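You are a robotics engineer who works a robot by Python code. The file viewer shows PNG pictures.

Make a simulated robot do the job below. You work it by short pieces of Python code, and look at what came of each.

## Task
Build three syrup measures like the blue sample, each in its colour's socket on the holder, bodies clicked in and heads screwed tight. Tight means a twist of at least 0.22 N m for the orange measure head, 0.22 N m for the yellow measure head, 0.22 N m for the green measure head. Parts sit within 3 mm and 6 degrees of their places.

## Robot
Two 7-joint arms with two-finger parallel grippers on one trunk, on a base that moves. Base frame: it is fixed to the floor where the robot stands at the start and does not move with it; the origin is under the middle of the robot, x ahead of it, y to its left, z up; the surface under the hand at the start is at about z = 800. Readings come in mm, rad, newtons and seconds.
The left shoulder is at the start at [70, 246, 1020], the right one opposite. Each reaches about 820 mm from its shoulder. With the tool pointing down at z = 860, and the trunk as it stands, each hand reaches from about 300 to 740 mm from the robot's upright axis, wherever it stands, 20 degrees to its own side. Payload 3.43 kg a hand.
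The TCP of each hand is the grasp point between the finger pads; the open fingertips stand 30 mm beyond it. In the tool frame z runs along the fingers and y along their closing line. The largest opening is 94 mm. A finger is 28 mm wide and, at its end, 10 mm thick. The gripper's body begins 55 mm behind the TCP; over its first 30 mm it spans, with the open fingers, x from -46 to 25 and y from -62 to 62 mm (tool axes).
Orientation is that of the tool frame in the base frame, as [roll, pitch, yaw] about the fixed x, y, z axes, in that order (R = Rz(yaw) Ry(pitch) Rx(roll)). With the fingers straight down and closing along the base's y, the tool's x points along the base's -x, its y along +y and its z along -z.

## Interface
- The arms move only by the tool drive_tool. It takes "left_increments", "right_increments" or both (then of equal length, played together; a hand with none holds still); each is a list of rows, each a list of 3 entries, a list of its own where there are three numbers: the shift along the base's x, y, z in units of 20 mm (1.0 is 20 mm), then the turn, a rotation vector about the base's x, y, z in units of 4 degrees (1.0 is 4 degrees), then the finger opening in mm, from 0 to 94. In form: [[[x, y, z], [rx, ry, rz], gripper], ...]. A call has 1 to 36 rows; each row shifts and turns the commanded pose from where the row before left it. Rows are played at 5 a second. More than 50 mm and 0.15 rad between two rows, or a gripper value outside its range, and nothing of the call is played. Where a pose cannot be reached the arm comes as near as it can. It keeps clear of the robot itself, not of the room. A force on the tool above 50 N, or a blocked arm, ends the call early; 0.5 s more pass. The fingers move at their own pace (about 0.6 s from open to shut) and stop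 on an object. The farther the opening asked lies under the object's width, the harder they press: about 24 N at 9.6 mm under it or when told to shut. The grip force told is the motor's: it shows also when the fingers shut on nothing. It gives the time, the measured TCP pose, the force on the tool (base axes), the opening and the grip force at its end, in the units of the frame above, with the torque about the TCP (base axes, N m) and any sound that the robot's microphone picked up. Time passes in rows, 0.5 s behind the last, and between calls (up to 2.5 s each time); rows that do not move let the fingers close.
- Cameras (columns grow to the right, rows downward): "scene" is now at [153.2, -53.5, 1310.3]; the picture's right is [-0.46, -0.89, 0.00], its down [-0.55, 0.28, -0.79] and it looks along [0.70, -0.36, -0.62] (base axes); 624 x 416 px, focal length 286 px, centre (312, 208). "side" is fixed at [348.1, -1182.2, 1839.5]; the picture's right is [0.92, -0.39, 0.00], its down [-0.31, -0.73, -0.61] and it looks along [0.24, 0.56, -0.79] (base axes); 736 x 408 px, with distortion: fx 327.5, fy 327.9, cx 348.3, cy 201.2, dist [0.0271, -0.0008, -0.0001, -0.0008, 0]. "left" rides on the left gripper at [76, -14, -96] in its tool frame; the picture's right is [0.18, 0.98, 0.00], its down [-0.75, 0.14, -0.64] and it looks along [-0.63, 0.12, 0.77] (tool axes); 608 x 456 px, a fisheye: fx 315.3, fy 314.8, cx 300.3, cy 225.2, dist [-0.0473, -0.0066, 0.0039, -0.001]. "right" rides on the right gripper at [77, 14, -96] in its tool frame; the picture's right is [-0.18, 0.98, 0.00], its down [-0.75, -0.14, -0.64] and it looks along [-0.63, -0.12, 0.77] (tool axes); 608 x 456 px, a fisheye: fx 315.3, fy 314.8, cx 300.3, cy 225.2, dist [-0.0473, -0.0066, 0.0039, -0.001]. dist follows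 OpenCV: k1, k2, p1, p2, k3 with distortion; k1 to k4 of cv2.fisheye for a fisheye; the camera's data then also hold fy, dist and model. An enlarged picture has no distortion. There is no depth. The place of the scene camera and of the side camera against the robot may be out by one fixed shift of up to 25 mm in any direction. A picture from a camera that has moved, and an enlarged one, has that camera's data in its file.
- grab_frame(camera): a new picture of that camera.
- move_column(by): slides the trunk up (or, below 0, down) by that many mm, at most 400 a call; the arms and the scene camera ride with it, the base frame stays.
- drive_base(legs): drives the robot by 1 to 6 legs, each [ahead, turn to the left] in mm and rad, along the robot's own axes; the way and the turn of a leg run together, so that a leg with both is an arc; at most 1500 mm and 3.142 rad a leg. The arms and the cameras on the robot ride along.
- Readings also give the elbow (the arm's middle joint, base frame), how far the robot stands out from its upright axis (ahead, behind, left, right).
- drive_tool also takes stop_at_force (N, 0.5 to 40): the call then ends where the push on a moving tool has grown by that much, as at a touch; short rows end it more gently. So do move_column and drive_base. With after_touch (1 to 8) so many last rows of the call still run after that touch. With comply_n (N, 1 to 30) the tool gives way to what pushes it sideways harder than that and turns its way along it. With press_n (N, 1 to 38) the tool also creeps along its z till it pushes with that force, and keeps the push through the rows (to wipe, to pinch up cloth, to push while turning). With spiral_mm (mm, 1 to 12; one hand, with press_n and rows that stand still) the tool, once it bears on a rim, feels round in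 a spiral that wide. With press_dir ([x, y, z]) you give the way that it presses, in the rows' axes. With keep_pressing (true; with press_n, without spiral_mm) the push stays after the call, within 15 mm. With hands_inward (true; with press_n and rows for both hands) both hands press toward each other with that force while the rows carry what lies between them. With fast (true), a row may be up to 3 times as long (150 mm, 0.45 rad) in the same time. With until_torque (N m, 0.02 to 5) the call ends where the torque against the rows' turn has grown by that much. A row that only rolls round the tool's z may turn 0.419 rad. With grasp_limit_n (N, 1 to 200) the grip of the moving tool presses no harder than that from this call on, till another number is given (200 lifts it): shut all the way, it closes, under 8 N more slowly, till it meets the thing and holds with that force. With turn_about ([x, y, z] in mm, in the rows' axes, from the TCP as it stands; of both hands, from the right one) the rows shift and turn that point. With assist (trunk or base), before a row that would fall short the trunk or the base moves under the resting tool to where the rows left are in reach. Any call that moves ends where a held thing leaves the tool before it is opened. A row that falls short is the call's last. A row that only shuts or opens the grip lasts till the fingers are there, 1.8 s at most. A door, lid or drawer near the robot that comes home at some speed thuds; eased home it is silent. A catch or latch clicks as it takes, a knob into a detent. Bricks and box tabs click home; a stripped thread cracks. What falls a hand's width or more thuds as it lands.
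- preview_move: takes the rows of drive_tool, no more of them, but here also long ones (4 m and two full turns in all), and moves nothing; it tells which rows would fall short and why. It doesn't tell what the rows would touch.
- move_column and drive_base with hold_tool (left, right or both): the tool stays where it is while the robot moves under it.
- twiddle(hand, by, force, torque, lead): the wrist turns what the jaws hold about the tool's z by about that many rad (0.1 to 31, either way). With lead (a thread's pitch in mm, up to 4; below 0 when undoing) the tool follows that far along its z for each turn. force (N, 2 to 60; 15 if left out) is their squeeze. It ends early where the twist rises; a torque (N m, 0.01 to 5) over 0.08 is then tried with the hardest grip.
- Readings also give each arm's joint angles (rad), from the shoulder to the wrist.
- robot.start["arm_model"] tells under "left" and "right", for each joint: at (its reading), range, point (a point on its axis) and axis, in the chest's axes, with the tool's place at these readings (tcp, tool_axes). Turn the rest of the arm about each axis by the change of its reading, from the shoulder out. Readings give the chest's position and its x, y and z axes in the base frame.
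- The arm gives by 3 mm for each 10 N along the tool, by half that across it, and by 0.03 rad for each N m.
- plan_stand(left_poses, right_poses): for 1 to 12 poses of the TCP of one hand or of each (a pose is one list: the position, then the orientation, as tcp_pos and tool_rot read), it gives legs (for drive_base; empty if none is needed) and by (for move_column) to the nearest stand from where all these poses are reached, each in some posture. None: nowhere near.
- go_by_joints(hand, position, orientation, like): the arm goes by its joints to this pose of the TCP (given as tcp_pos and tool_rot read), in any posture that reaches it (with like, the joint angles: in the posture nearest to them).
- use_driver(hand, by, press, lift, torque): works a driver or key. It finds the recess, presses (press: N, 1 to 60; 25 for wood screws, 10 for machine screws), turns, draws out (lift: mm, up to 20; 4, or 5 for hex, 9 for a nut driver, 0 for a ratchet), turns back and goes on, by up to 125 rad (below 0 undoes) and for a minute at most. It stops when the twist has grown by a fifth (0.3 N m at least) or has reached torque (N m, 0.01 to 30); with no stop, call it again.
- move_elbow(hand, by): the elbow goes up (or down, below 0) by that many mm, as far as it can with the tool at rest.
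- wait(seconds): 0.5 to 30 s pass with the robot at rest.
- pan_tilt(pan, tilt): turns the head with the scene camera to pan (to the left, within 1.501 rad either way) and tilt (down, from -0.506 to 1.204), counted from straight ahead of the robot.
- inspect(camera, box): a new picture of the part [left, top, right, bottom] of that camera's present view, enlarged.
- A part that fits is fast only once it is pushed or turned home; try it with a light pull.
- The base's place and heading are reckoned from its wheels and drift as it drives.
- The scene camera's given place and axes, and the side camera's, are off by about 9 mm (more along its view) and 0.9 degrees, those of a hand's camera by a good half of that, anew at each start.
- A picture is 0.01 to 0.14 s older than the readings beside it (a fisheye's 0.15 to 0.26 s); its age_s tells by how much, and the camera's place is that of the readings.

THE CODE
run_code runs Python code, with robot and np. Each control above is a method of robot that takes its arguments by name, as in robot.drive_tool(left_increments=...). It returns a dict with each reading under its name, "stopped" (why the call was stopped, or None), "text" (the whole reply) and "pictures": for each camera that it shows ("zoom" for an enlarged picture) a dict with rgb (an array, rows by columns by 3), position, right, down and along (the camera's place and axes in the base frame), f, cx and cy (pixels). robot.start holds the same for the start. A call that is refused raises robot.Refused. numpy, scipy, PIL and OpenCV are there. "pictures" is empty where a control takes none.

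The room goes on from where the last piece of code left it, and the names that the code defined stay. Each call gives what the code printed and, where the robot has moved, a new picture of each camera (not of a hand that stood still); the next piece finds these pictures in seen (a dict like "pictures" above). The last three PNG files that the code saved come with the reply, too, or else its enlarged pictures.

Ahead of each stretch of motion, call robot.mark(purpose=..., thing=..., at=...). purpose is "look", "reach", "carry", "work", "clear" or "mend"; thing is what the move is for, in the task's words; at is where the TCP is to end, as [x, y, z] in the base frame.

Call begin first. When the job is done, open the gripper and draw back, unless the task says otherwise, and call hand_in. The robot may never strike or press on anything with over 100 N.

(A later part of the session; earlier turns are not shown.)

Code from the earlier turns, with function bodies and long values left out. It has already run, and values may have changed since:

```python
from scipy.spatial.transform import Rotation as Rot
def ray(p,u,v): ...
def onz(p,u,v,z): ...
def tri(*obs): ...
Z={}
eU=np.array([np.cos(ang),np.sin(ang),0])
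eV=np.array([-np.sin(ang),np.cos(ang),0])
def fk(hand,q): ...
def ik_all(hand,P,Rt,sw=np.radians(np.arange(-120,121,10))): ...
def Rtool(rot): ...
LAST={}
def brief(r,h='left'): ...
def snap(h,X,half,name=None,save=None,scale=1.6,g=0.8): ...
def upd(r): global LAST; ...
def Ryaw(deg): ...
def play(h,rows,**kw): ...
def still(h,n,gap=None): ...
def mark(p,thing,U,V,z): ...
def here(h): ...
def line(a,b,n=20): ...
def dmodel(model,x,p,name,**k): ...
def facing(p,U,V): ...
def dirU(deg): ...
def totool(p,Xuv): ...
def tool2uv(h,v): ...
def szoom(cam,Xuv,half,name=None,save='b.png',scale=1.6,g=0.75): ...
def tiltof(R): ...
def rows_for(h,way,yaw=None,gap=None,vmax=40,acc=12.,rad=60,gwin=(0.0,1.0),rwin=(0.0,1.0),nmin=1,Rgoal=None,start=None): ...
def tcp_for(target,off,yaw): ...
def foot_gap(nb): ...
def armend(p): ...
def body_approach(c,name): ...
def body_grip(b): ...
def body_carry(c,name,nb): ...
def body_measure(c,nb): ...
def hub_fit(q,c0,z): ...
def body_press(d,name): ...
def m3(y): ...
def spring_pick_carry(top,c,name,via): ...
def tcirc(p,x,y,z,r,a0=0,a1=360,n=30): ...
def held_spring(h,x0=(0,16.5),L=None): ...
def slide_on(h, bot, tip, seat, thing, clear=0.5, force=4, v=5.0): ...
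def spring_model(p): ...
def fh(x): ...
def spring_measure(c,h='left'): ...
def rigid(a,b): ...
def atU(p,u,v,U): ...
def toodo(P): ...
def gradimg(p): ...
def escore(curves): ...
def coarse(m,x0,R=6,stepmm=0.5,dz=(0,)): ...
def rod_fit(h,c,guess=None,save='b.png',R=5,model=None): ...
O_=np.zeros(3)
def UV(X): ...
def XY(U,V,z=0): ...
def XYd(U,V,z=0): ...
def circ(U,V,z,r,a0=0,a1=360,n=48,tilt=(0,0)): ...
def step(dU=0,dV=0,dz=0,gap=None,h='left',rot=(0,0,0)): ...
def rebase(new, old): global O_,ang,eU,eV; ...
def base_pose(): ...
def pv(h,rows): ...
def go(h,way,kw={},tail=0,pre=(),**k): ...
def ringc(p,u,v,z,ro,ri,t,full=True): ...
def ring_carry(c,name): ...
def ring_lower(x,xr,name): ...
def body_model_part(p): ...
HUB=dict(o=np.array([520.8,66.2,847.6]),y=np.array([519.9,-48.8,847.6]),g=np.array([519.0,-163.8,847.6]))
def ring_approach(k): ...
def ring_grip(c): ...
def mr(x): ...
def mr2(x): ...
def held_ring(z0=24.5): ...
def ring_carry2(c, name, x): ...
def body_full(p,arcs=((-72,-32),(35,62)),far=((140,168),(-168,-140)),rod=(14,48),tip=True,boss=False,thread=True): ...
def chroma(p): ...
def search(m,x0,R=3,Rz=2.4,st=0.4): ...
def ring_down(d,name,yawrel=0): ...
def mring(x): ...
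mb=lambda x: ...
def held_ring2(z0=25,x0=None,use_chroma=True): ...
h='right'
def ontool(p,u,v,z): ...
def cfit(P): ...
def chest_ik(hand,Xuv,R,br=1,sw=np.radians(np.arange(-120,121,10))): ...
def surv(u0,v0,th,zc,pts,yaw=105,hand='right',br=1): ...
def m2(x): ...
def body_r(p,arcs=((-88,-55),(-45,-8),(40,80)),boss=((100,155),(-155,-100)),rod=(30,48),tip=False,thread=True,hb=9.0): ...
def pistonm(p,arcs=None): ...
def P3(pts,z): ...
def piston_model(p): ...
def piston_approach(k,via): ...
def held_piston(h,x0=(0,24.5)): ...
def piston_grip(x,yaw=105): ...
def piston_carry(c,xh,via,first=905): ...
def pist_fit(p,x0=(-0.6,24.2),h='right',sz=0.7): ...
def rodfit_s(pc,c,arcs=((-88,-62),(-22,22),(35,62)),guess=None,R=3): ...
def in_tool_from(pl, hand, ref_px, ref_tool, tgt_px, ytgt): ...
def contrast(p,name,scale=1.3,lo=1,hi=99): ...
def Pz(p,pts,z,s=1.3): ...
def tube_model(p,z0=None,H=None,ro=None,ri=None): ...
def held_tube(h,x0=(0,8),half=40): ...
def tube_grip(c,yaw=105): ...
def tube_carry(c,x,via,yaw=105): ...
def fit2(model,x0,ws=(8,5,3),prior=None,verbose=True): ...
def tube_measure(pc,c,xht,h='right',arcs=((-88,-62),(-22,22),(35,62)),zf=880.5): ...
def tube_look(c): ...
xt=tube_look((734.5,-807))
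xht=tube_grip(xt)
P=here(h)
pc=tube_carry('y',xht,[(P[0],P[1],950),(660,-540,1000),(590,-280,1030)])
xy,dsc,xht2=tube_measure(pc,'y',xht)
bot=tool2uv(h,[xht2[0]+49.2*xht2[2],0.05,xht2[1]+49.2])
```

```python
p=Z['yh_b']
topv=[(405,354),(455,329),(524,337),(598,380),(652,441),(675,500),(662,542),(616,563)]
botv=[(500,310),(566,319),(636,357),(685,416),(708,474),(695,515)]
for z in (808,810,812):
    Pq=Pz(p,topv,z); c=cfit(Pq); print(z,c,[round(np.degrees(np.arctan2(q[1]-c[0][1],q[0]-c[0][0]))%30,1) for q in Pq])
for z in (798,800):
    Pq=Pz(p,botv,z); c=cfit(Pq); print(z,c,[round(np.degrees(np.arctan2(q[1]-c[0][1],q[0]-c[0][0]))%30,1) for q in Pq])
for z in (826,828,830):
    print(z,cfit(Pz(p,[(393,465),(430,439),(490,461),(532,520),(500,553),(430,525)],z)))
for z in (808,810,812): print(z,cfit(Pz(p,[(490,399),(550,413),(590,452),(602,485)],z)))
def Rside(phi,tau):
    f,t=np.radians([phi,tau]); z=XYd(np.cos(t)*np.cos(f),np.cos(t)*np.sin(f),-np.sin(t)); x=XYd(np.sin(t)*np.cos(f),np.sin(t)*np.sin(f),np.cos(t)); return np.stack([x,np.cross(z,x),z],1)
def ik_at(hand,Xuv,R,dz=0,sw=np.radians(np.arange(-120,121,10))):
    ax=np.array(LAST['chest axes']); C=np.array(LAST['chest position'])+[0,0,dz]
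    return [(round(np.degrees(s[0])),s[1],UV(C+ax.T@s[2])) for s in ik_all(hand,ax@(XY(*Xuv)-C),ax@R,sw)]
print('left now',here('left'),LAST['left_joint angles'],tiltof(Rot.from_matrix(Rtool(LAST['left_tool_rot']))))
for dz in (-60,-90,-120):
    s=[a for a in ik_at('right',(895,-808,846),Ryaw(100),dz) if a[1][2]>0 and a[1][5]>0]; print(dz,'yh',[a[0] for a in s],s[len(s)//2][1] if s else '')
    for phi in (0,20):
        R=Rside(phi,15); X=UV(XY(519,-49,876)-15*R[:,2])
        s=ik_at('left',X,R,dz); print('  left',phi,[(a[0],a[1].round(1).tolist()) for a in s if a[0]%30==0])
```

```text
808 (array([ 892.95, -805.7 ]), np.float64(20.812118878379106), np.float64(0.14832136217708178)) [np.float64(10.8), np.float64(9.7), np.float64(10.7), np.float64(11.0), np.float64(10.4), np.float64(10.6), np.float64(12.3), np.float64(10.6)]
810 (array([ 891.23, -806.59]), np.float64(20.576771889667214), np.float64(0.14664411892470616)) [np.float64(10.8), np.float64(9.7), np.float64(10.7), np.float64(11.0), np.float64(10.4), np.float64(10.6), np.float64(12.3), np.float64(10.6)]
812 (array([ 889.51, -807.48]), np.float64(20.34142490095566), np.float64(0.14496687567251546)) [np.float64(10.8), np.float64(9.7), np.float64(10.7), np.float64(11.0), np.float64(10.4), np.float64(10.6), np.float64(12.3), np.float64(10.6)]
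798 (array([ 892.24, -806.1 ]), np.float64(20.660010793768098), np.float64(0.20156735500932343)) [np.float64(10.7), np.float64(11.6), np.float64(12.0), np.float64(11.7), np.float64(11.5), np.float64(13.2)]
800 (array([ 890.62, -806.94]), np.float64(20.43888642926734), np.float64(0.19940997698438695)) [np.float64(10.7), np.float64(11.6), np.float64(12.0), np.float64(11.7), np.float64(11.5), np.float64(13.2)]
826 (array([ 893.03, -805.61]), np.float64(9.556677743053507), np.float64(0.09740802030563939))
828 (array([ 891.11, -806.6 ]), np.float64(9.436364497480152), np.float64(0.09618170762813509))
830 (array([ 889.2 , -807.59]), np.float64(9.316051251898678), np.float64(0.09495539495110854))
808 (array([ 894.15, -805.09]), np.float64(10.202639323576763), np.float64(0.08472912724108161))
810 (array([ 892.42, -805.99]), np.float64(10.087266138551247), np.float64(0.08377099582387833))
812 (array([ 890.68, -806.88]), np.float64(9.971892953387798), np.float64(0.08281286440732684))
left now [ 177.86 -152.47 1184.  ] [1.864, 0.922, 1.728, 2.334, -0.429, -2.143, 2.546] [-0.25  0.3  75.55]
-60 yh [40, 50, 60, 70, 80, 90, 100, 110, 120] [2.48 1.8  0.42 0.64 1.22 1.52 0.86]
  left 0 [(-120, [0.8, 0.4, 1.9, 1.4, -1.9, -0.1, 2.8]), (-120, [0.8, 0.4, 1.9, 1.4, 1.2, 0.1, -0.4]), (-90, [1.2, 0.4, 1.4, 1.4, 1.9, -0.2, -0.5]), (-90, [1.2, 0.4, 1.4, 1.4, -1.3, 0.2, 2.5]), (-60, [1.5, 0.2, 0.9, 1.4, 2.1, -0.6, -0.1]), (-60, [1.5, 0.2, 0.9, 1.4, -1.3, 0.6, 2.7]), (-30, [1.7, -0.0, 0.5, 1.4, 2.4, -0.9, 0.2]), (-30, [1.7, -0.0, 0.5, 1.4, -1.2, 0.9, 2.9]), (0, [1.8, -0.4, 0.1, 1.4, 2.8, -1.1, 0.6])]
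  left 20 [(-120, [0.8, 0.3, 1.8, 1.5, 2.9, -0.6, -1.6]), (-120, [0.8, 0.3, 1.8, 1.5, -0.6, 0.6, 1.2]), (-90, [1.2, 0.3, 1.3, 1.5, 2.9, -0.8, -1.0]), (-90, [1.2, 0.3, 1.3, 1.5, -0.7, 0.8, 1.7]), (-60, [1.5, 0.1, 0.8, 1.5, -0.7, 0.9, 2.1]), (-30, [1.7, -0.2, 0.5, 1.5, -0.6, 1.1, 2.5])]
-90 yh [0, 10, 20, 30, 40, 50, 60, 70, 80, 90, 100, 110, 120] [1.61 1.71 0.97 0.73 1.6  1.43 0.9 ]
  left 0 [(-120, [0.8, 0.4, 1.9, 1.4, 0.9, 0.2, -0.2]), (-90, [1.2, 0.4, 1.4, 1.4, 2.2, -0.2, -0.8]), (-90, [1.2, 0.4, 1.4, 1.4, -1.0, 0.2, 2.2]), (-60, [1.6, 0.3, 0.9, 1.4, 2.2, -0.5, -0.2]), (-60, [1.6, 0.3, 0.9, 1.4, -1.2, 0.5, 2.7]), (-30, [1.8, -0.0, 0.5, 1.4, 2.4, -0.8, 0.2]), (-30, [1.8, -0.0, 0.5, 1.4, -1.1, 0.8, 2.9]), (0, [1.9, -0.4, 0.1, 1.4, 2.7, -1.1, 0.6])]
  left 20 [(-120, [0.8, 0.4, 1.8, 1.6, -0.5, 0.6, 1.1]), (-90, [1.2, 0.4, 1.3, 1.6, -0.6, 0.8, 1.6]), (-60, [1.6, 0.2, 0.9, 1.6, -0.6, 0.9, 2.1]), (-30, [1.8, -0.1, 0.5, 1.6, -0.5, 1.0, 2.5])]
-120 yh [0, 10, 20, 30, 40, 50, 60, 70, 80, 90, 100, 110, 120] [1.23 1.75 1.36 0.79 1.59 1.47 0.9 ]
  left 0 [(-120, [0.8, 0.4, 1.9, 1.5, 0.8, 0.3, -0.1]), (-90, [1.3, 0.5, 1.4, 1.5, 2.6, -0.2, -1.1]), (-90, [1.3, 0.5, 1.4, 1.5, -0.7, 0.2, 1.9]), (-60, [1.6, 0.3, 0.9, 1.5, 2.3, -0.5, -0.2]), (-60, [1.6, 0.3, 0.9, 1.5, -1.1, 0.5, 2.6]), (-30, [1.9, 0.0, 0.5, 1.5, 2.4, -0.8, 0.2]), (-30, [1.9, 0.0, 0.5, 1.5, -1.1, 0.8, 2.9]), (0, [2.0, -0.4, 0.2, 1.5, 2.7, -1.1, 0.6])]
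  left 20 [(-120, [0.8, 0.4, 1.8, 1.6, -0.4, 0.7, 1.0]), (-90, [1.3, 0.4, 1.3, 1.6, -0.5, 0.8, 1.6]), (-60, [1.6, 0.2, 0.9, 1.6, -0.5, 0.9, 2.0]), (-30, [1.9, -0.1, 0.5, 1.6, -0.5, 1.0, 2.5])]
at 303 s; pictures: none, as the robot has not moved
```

```python
def uz_ray(p,u,v,s,off=0):
    o,d=ray(p,u/s,v/s); d=UV(o+d)-UV(o); o=UV(o); return (o[0]+off,o[2],d[0]/-d[2])
L_=[('side edge',Z['sd2'],600,240,1.2,22),('side outer',Z['sd2'],664,240,1.2,22),('yh_a edge',Z['yh_a'],165,380,1,0),('yh_a outer',Z['yh_a'],105,400,1,0),('yh_b edge',Z['yh_b'],262,400,1.3,0),('yh_b outer',Z['yh_b'],240,408,1.3,0)]
for n,p,u,v,s,o in L_:
    U0,z0,k=uz_ray(p,u,v,s,o); print(n,round(U0),round(z0),[(z,round(U0+k*(z0-z),1)) for z in (700,760,800,830,860)])
c=robot.grab_frame(camera='scene')['pictures']['scene']
p=szoom('scene',(930,-700,860),170,save='a.png',scale=1.6)
p=szoom('side',(930,-650,880),150,save='b.png',scale=1.4)
```

```text
side edge 715 1840 [(700, np.float64(972.8)), (760, np.float64(959.2)), (800, np.float64(950.2)), (830, np.float64(943.4)), (860, np.float64(936.6))]
side outer 715 1840 [(700, np.float64(992.8)), (760, np.float64(978.2)), (800, np.float64(968.4)), (830, np.float64(961.1)), (860, np.float64(953.8))]
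yh_a edge 854 969 [(700, np.float64(1004.2)), (760, np.float64(970.6)), (800, np.float64(948.3)), (830, np.float64(931.5)), (860, np.float64(914.7))]
yh_a outer 854 969 [(700, np.float64(1024.7)), (760, np.float64(986.5)), (800, np.float64(961.1)), (830, np.float64(942.1)), (860, np.float64(923.0))]
yh_b edge 741 985 [(700, np.float64(1053.1)), (760, np.float64(987.3)), (800, np.float64(943.4)), (830, np.float64(910.5)), (860, np.float64(877.6))]
yh_b outer 741 985 [(700, np.float64(1060.4)), (760, np.float64(993.1)), (800, np.float64(948.2)), (830, np.float64(914.5)), (860, np.float64(880.8))]
at 303 s; pictures: a.png, b.png
```

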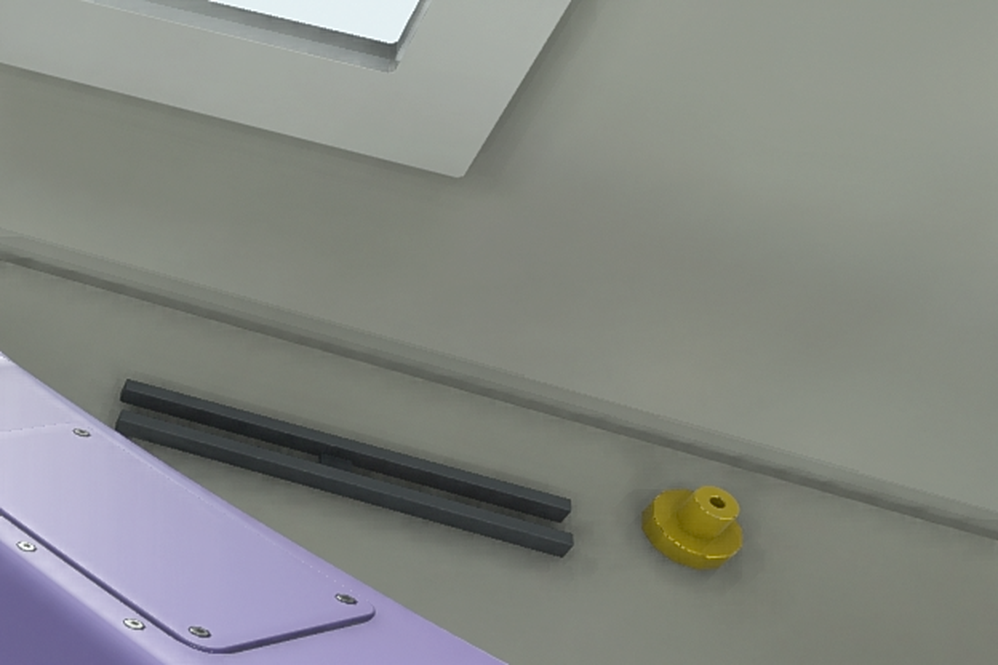

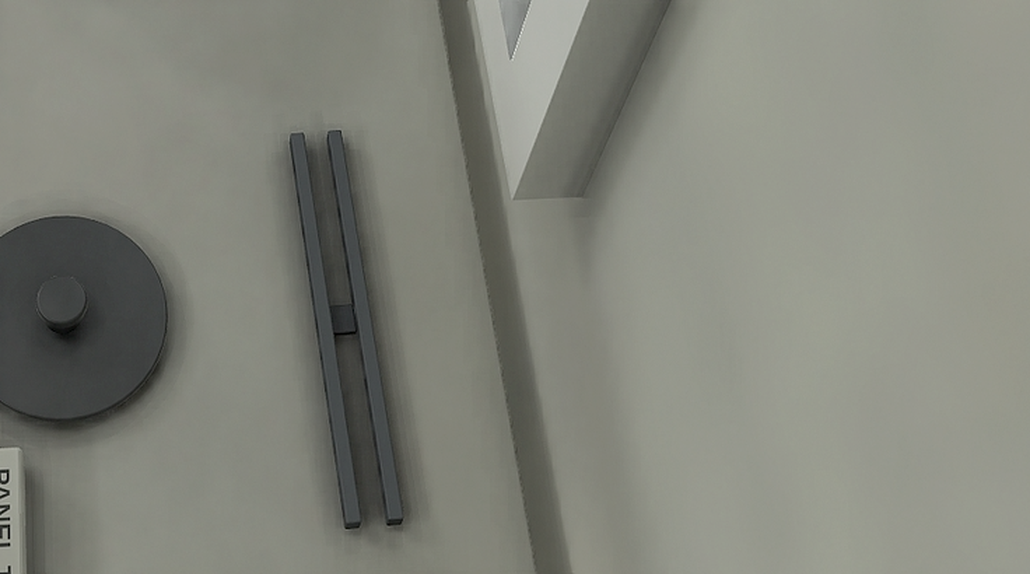

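```python
ps=szoom('scene',(930,-700,860),170,save=None); pd=szoom('side',(930,-650,880),150,save=None)
# tie both to the head's top
def tie(p,px,X):
    q=dict(p); o,d=ray(p,*px); Y=o+d*((XY(*X)-o)@d)/(d@d); q['position']=np.array(p['position'])+XY(*X)-Y; return q
ps2=tie(ps,(718/1.6,502/1.6),(892.5,-806,827)); print(UV(ps2['position'])-UV(ps['position']))
pd2=dict(pd); pd2['position']=np.array(pd['position'])+XYd(22.5,-7,0)
X,e=tri((ps2,462/1.6,178/1.6),(pd2,513/1.4,199/1.4)); print(UV(X),e)
print('wall',UV(onz(pd2,585/1.4,196/1.4,X[2])))
```

```text
[5.15 7.98 0.29]
[ 943.74 -638.53  946.29] [1.4 1.4]
wall [ 980.81 -638.87  946.29]
at 303 s; pictures: 538_zoom.png, 540_zoom.png
```

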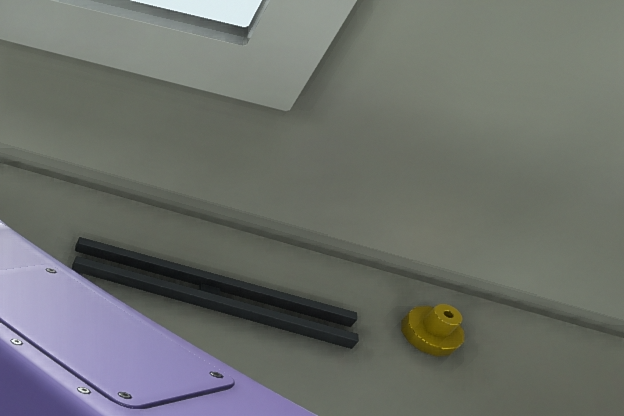

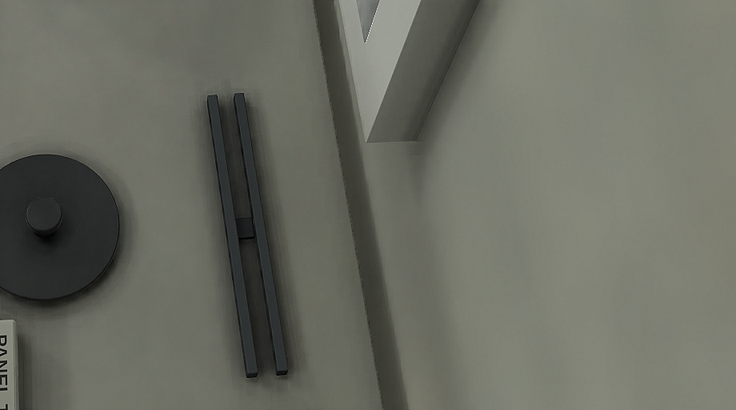

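```python
P=here(h); mark('clear','clear tube',P[0],P[1],1000)
play(h,still(h,2,50))
p=snap(h,XY(*tool2uv(h,[0,0,40])),40,save='b.png',scale=1.0)
P=here(h); mark('reach','yellow measure head',892.5,-806,843)
way=[(P[0],P[1],1010),(610,-380,1000),(800,-720,985),(890,-805,978)]
go(h,way,yaw=95,gap=36,vmax=42,rad=45,gwin=(0.3,1))
r=upd(robot.move_column(by=-98)); brief(r,h)
ph=snap(h,XY(892.5,-806,815),34,save='a.png',scale=1.4)
```

```text
stopped: None | t 304.1 | UV [519.49 -49.67 940.3 ] rot [-3.14, 0.001, -1.619] F [1.1, 0.8, 0.3] T [-0.01, -0.01, -0.02] gap 50.6 grip 0.1 q [1.148, 0.262, 1.929, 1.08, 0.478, 1.922, 2.402] chest 1251.0
    ["right joints allow a turn about the tool's z of: [1.047, -5.585]", 'stops so far: 2']
stopped: None | t 309.6 | UV [ 890.98 -805.54  978.6 ] rot [-3.14, 0.003, -1.785] F [-0.3, 0.3, 1.2] T [0.0, -0.02, -0.02] gap 36.3 grip 0.1 q [0.946, 1.796, 1.567, 0.873, 1.689, 1.428, 1.014] chest 1253.1
    ["right joints allow a turn about the tool's z of: [1.92, -4.014]", 'stops so far: 2']
   elbow [ 574.06 -765.32 1277.  ]
stopped: None | t 311.4 | UV [ 890.07 -804.99  881.3 ] rot [-3.138, 0.002, -1.787] F [-0.3, -0.1, 0.7] T [-0.02, 0.0, -0.01] gap 36.3 grip 0.0 q [0.901, 1.805, 1.602, 0.88, 1.703, 1.426, 1.016] chest 1151.3
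at 311 s; pictures: scene, right, left, side, b.png, a.png
```

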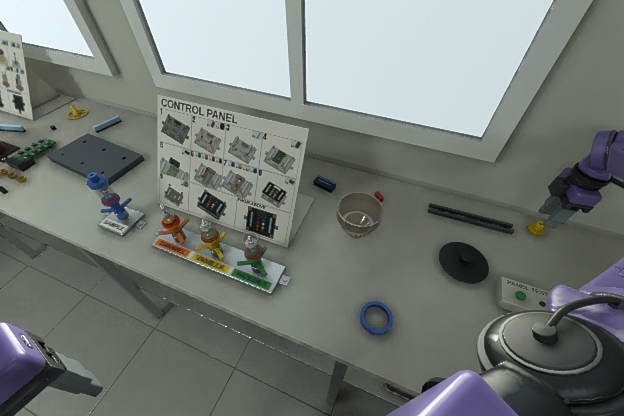

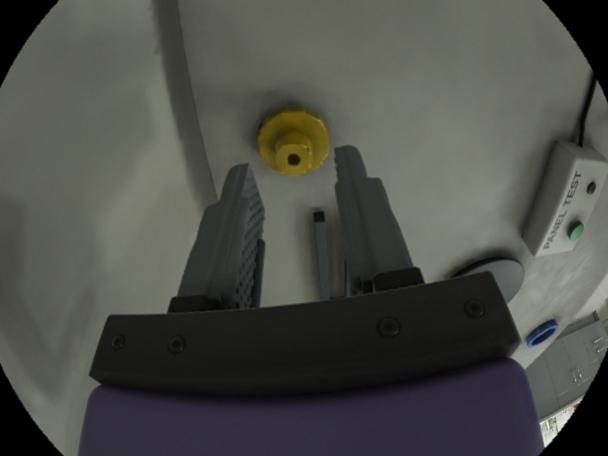

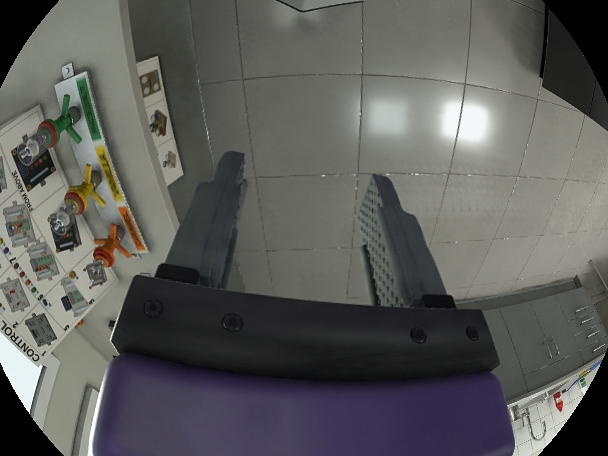

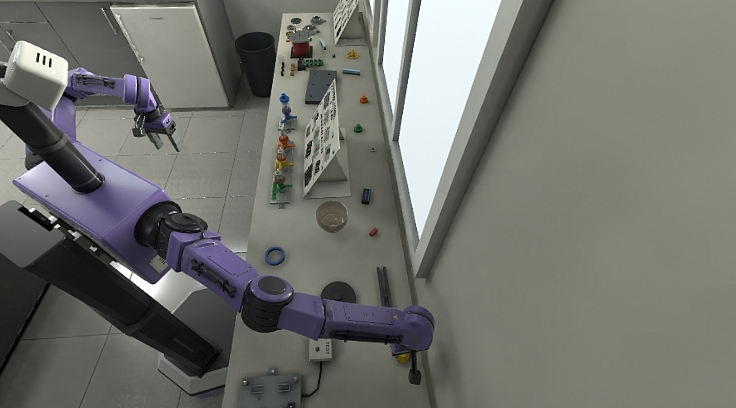

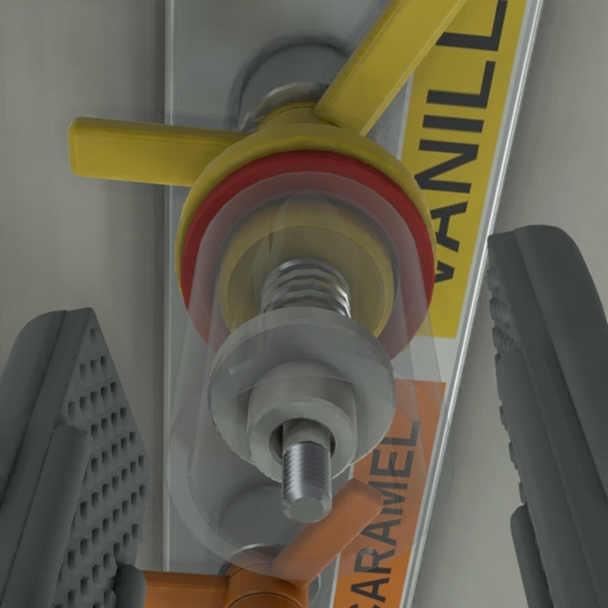

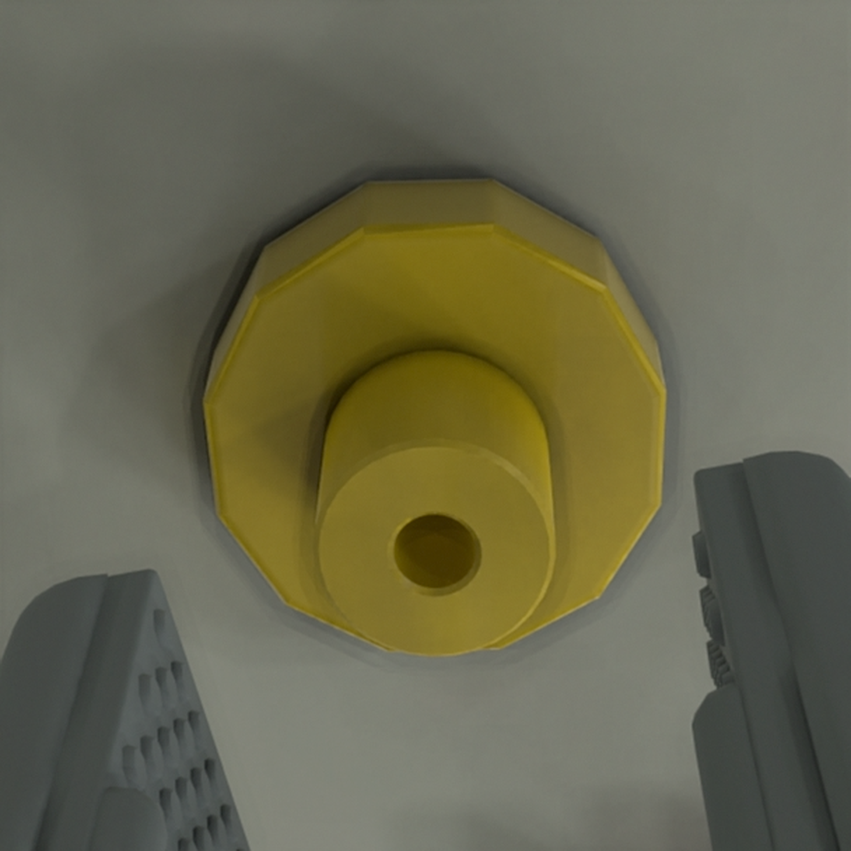

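```python
def gon(u,v,z,R,ph,a0,a1,n=40):
    t=np.linspace(a0,a1,n); k=((t-ph)%30)-15; keep=np.abs(k)<13.5; r=R*np.cos(np.radians(15))/np.cos(np.radians(k)); tt=np.radians(t)
    return O_+(u+r*np.cos(tt))[:,None]*eU+(v+r*np.sin(tt))[:,None]*eV+np.array([0,0,z])
def head_model(p,free=False):
    def m(x):
        u,v,z0,ph=x[:4]; R,T,H=x[4:7] if free else HD; a=facing(p,u,v)
        return [(p,gon(u,v,z0+0.3,R,ph,a-70,a+70,50)),(p,gon(u,v,z0+T-0.3,R,ph,a+95,a+160,26)),(p,gon(u,v,z0+T-0.3,R,ph,a-160,a-95,26)),(p,circ(u,v,z0+T,10.02,a-70,a+70,24)),(p,circ(u,v,z0+H,3.55,a-80,a+80,20)),(p,circ(u,v,z0+H-0.3,3.25,a+110,a+250,16))]
    return m
g=UV(onz(ph,436/1.4,555/1.4,827)); print(g)
m=head_model(ph,True)
xH=fit2(m,[g[0],g[1],799,11,20.8,10,28],ws=(10,6,3),prior=lambda x:[(x[2]-799)/0.3]); dmodel(m,xH,ph,'a.png',scale=1.4)
print(totool(ph,[xH[0],xH[1],xH[2]+xH[6]]))
```

```text
[ 892.21 -803.18  827.  ]
fit [ 892.16 -804.22  798.78   10.99   20.89   11.72   30.1 ] med res 0.32
[-0.46 -1.96 52.43]
at 311 s; pictures: a.png
```

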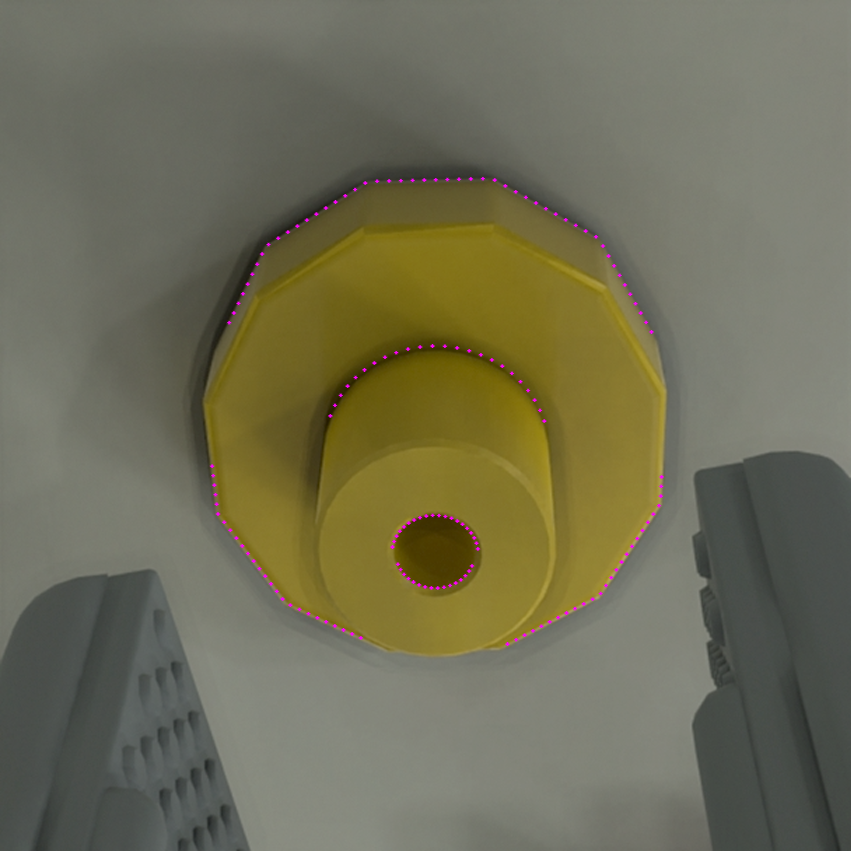

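```python
HD=(20.9,11.9,30.0)
g=tcp_for([xH[0],xH[1],xH[2]+30.1],[0,0,16],95)
rows=rows_for(h,[g+[0,0,20],g],gap=29,vmax=13,acc=6,rad=10)+[step(gap=g_,h=h) for g_ in (24,19,13,13)]
print(pv(h,rows)); play(h,rows)
p=snap(h,XY(*tool2uv(h,[0,0,30])),32,save='a.png',scale=1.4)
```

```text
every row is in reach
stopped: None | t 313.9 | UV [ 891.97 -804.38  844.8 ] rot [-3.139, 0.002, -1.786] F [0.3, -0.1, -0.1] T [0.0, 0.0, -0.02] gap 18.3 grip 11.6 q [0.929, 1.721, 1.477, 0.803, 1.812, 1.346, 1.004] chest 1151.3
    ["right joints allow a turn about the tool's z of: [1.92, -4.014]", 'stops so far: 2']
at 314 s; pictures: scene, right, side, a.png
```

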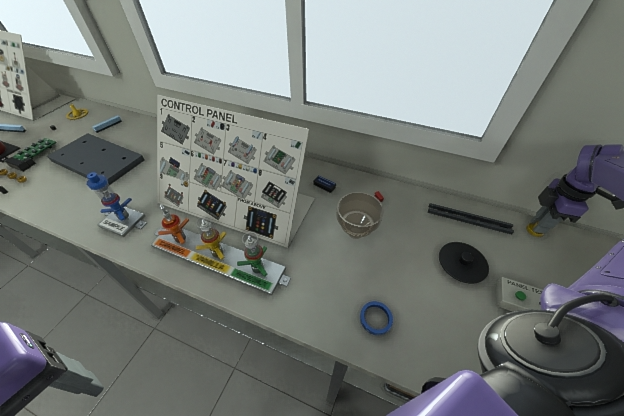

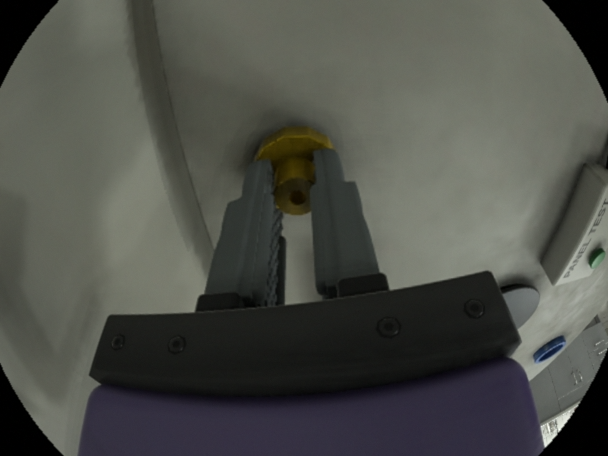

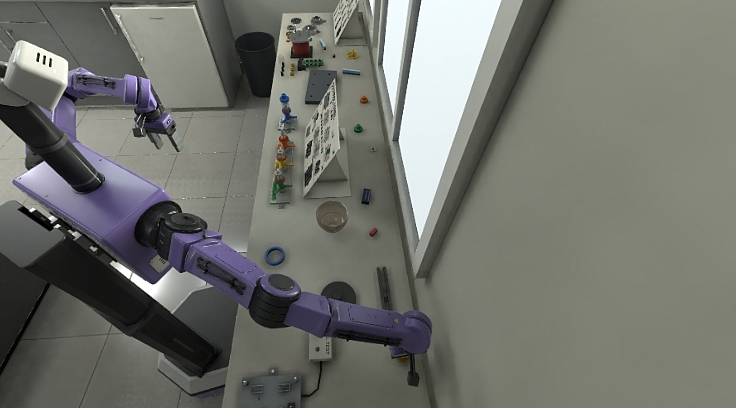

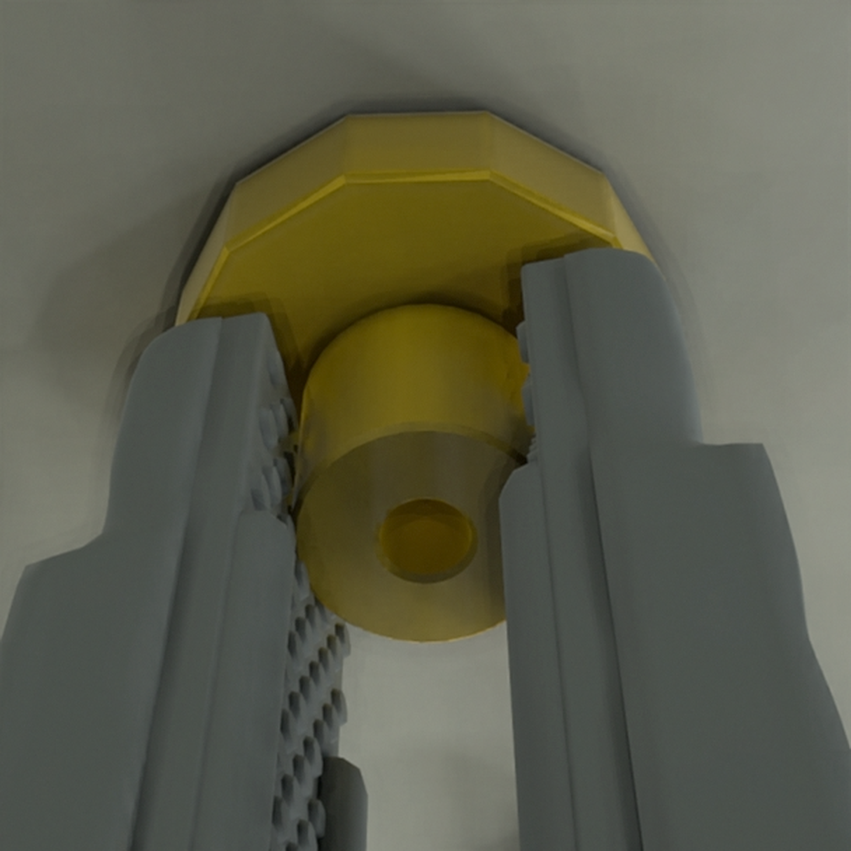

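```python
def held_head(h,x0=(0,0,16,15,0),half=32,save='a.png'):
    p0=snap(h,XY(*tool2uv(h,[0,0,30])),half); p=chroma(p0); sg=1 if h=='left' else -1; R_=Rtool(p['rot'])
    def m(x):
        tl=x[4]
        def W(r,t,dz): return (p,p['tcp']+np.stack([x[0]+r*np.cos(t)+tl*dz,x[1]+r*np.sin(t),x[2]+dz-tl*r*np.cos(t)],1)@R_.T)
        def A(r,dz,a0,a1,n): return W(r,np.radians(np.linspace(a0*sg,a1*sg,n)),dz)
        def G(R,dz,a0,a1,n):
            t=np.linspace(a0*sg,a1*sg,n); k=((t-x[3])%30)-15; return W(R*np.cos(np.radians(15))/np.cos(np.radians(k)),np.radians(t),dz)
        return [G(20.9,29.7,-50,75,56),A(10.02,18.1,-35,65,24),A(3.55,0,0,355,30),A(9.7,0.1,115,205,24)]
    best=None
    for ph_ in (x0[3],) if x0[3] is not None else np.arange(0,30,3):
        xx=np.array([x0[0],x0[1],x0[2],ph_,x0[4]],float); s=escore(m(xx))
        if best is None or s>best[0]: best=(s,xx)
    x=fit2(m,best[1],ws=(10,6,3),prior=lambda x:[(x[2]-x0[2])/0.3,x[4]/0.005]); 
    if save: dmodel(m,x,p,save,scale=1.3)
    return x
xhh=held_head(h,(0,0,16,None,0))
q0=np.array(LAST['left_joint angles']); print(q0,here('left'))
PHI,TAU=15,15
RL=Rside(PHI,TAU); FL=np.array([519.0,-48.9,876.5]); GL=UV(XY(*FL)-14*RL[:,2]); PRE=UV(XY(*GL)-85*RL[:,2]); print(GL,PRE)
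for X in (PRE,GL):
    print([(a[0],a[1].round(2).tolist(),a[2].round()) for a in ik_at('left',X,RL) if a[0] in(-90,-70,-50,-30)])
```

```text
fit [ 0.63  0.04 16.1  24.23 -0.  ] med res 0.58
[ 1.87  0.92  1.73  2.33 -0.43 -2.14  2.54] [ 177.61 -151.4  1086.2 ]
[505.94 -52.4  880.12] [426.63 -73.65 902.12]
[(-90, [1.26, 0.65, 1.3, 1.93, -0.59, 0.75, 1.57], array([ -49.,  -21., 1068.])), (-70, [1.59, 0.52, 0.95, 1.93, -0.7, 0.88, 1.91], array([  -7.,  -14., 1139.])), (-50, [1.83, 0.31, 0.68, 1.93, -0.74, 1.03, 2.19], array([  44.,  -31., 1201.])), (-30, [2.0, 0.05, 0.47, 1.93, -0.74, 1.17, 2.45], array([  98.,  -72., 1247.]))]
[(-90, [1.24, 0.39, 1.34, 1.56, -0.56, 0.62, 1.66], array([  23.,  -38., 1054.])), (-70, [1.49, 0.29, 1.02, 1.56, -0.65, 0.73, 2.01], array([  56.,  -34., 1113.])), (-50, [1.7, 0.12, 0.74, 1.56, -0.67, 0.85, 2.3], array([  95.,  -52., 1166.])), (-30, [1.85, -0.09, 0.51, 1.56, -0.65, 0.96, 2.57], array([ 137.,  -89., 1205.]))]
at 314 s; pictures: a.png
```

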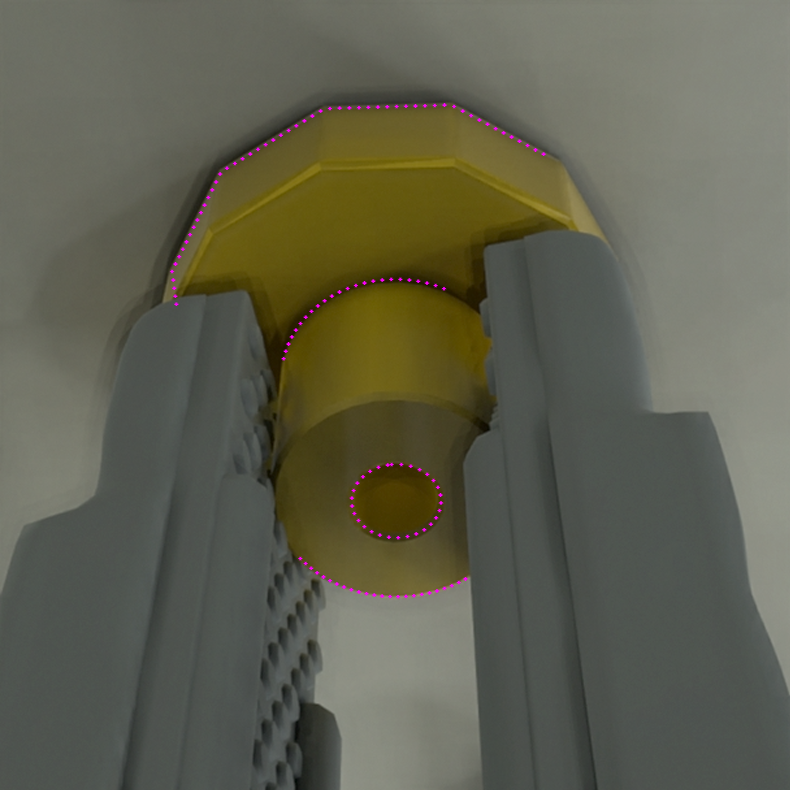

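```python
def fkuv(hand,q):
    P,R_,pts=fk(hand,q); ax=np.array(LAST['chest axes']); C=np.array(LAST['chest position']); return UV(C+ax.T@P),ax.T@R_,[UV(C+ax.T@a) for a in pts]
q1=[a[1] for a in ik_at('left',PRE,RL) if a[0]==-60][0]; print(q1)
rowsj=[]; prev=None
for s in np.linspace(0,1,11):
    X,R_,pts=fkuv('left',q0+(q1-q0)*s); z=R_[:,2]; x=R_[:,0]
    print(round(s,1),X.round(),'z',np.array([z@eU,z@eV,z[2]]).round(2),'x',np.array([x@eU,x@eV,x[2]]).round(2),'elbow',pts[3].round(),'wrist',pts[5].round())
```

```text
[ 1.72  0.42  0.8   1.93 -0.72  0.95  2.05]
0.0 [ 179. -153. 1086.] z [-0.  0. -1.] x [-0.25 -0.97 -0.  ] elbow [-125.  -25. 1214.] wrist [ 179. -154. 1276.]
0.1 [ 206. -194. 1066.] z [ 0.03 -0.25 -0.97] x [-0.13 -0.96  0.25] elbow [-109.  -21. 1211.] wrist [ 200. -146. 1250.]
0.2 [ 239. -227. 1053.] z [ 0.11 -0.46 -0.88] x [ 0.   -0.89  0.46] elbow [ -94.  -18. 1208.] wrist [ 218. -140. 1221.]
0.3 [ 277. -249. 1044.] z [ 0.23 -0.6  -0.77] x [ 0.13 -0.76  0.64] elbow [ -79.  -15. 1205.] wrist [ 234. -135. 1189.]
0.4 [ 318. -258. 1033.] z [ 0.38 -0.66 -0.65] x [ 0.23 -0.61  0.76] elbow [ -64.  -14. 1201.] wrist [ 247. -132. 1156.]
0.5 [ 358. -252. 1019.] z [ 0.54 -0.65 -0.54] x [ 0.31 -0.44  0.84] elbow [ -50.  -13. 1197.] wrist [ 256. -129. 1122.]
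0.6 [ 394. -233. 1000.] z [ 0.7  -0.56 -0.45] x [ 0.35 -0.28  0.89] elbow [ -36.  -13. 1192.] wrist [ 262. -128. 1087.]
0.7 [ 421. -203.  977.] z [ 0.83 -0.4  -0.39] x [ 0.37 -0.15  0.92] elbow [ -22.  -13. 1187.] wrist [ 264. -126. 1051.]
0.8 [ 436. -164.  951.] z [ 0.92 -0.21 -0.35] x [ 0.35 -0.04  0.94] elbow [  -8.  -15. 1182.] wrist [ 262. -125. 1017.]
0.9 [ 438. -120.  925.] z [ 0.95  0.02 -0.31] x [0.31 0.03 0.95] elbow [   5.  -17. 1177.] wrist [ 257. -124.  983.]
1.0 [427. -74. 902.] z [ 0.93  0.25 -0.26] x [0.25 0.07 0.97] elbow [  17.  -19. 1172.] wrist [ 249. -121.  951.]
at 314 s; pictures: none, as the robot has not moved
```

```python
PRE=UV(XY(*GL)-105*RL[:,2]); q1=[a[1] for a in ik_at('left',PRE,RL) if a[0]==-60][0]; print(PRE,q1)
mark('reach','yellow body',*GL)
r=upd(robot.go_by_joints(hand='left',position=[float(a) for a in XY(*PRE)],orientation=[float(a) for a in Rot.from_matrix(RL).as_euler('xyz')],like=[float(a) for a in q1])); brief(r,'left'); brief(r,'right')
pl=snap('left',XY(519,-49,895),60,save='a.png',scale=1.5)
```

```text
[407.97 -78.65 907.3 ] [ 1.75  0.47  0.78  2.01 -0.74  0.98  2.03]
stopped: None | t 318.0 | UV [408.46 -78.43 907.5 ] rot [3.141, -1.309, -0.049] F [-0.4, 0.2, -1.4] T [0.03, 0.0, 0.0] gap 59.7 grip 0.0 q [1.728, 0.478, 0.798, 2.004, -0.744, 0.977, 2.014] chest 1151.7
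stopped: None | t 318.0 | UV [ 892.04 -804.25  844.8 ] rot [-3.139, 0.002, -1.786] F [-0.9, 0.1, 0.1] T [0.01, 0.02, 0.03] gap 18.3 grip 12.1 q [0.929, 1.721, 1.475, 0.801, 1.812, 1.344, 1.004] chest 1151.7
at 318 s; pictures: scene, left, side, a.png
```

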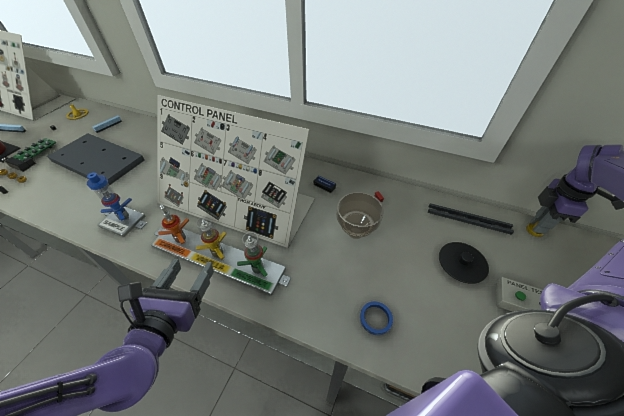

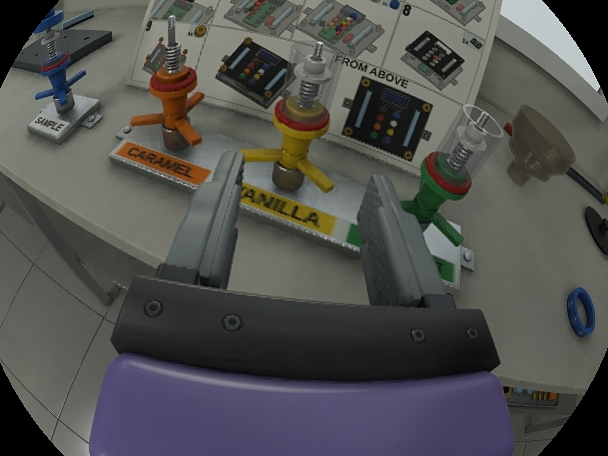

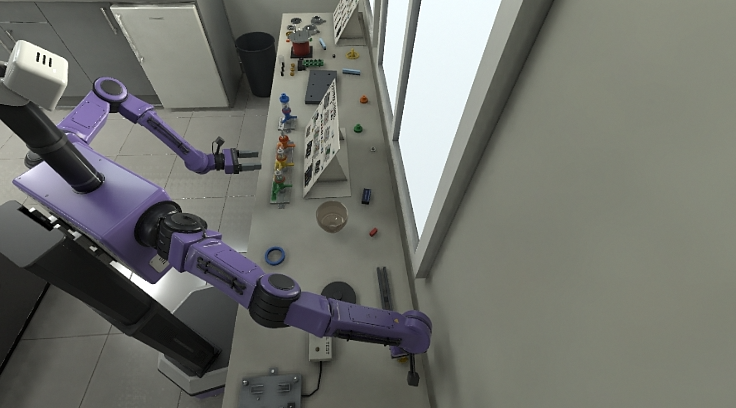

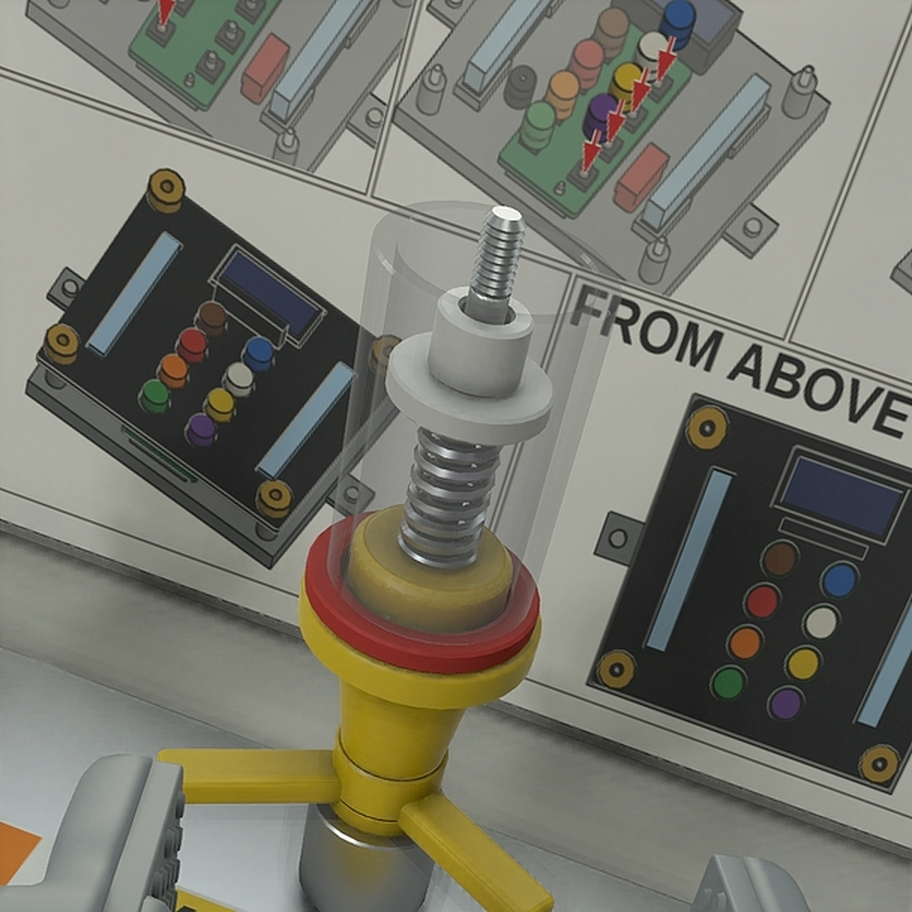

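```python
def body_side(p,arcs=((-85,-35),(35,85))):
    def m(x):
        u,v,zf=x[:3]; tl=(x[3],x[4]) if len(x)>3 else (0,0); a=facing(p,u,v); out=[]
        def C(dz,r,a0=0,a1=360,n=30): return (p,circ(u+tl[0]*dz,v+tl[1]*dz,zf+dz,r,a0,a1,n,tilt=tl))
        out+=[C(-5.57,20.87,a+a0,a+a1,int((a1-a0)/2)) for a0,a1 in arcs]
        for s in (90,-90):
            e=2.97*dirU(a+s); out.append((p,line(np.array([u+tl[0]*50,v+tl[1]*50,zf+50])+e,np.array([u+tl[0]*58,v+tl[1]*58,zf+58])+e,10)))
        out.append(C(50.2,3.0,a-60,a+60,10)); out.append(C(60.12,1.96,n=16))
        return out
    return m
def side_fit(c,hand='left',guess=None,save='a.png',half=50):
    b=np.r_[HUB[c][:2],880.] if guess is None else np.array(guess,float)
    p=chroma(snap(hand,XY(*(b+[0,0,26])),half)); m=body_side(p)
    b=search(m,b,R=4,Rz=3.6,st=0.5)
    x=fit2(m,np.r_[b,0,0],ws=(6,4,2.5),prior=lambda x:[x[3]/0.003,x[4]/0.003]); dmodel(m,x,p,save,scale=1.3); return x,p
xl,pl=side_fit('y'); print(totool(pl,xl[:3]))
ps=snap('left',XY(523,262,900),75,save='b.png',scale=1.5)
```

```text
fit [520.75 -47.13 881.4    0.    -0.  ] med res 0.16
[  4.96  -1.22 119.34]
at 318 s; pictures: a.png, b.png
```

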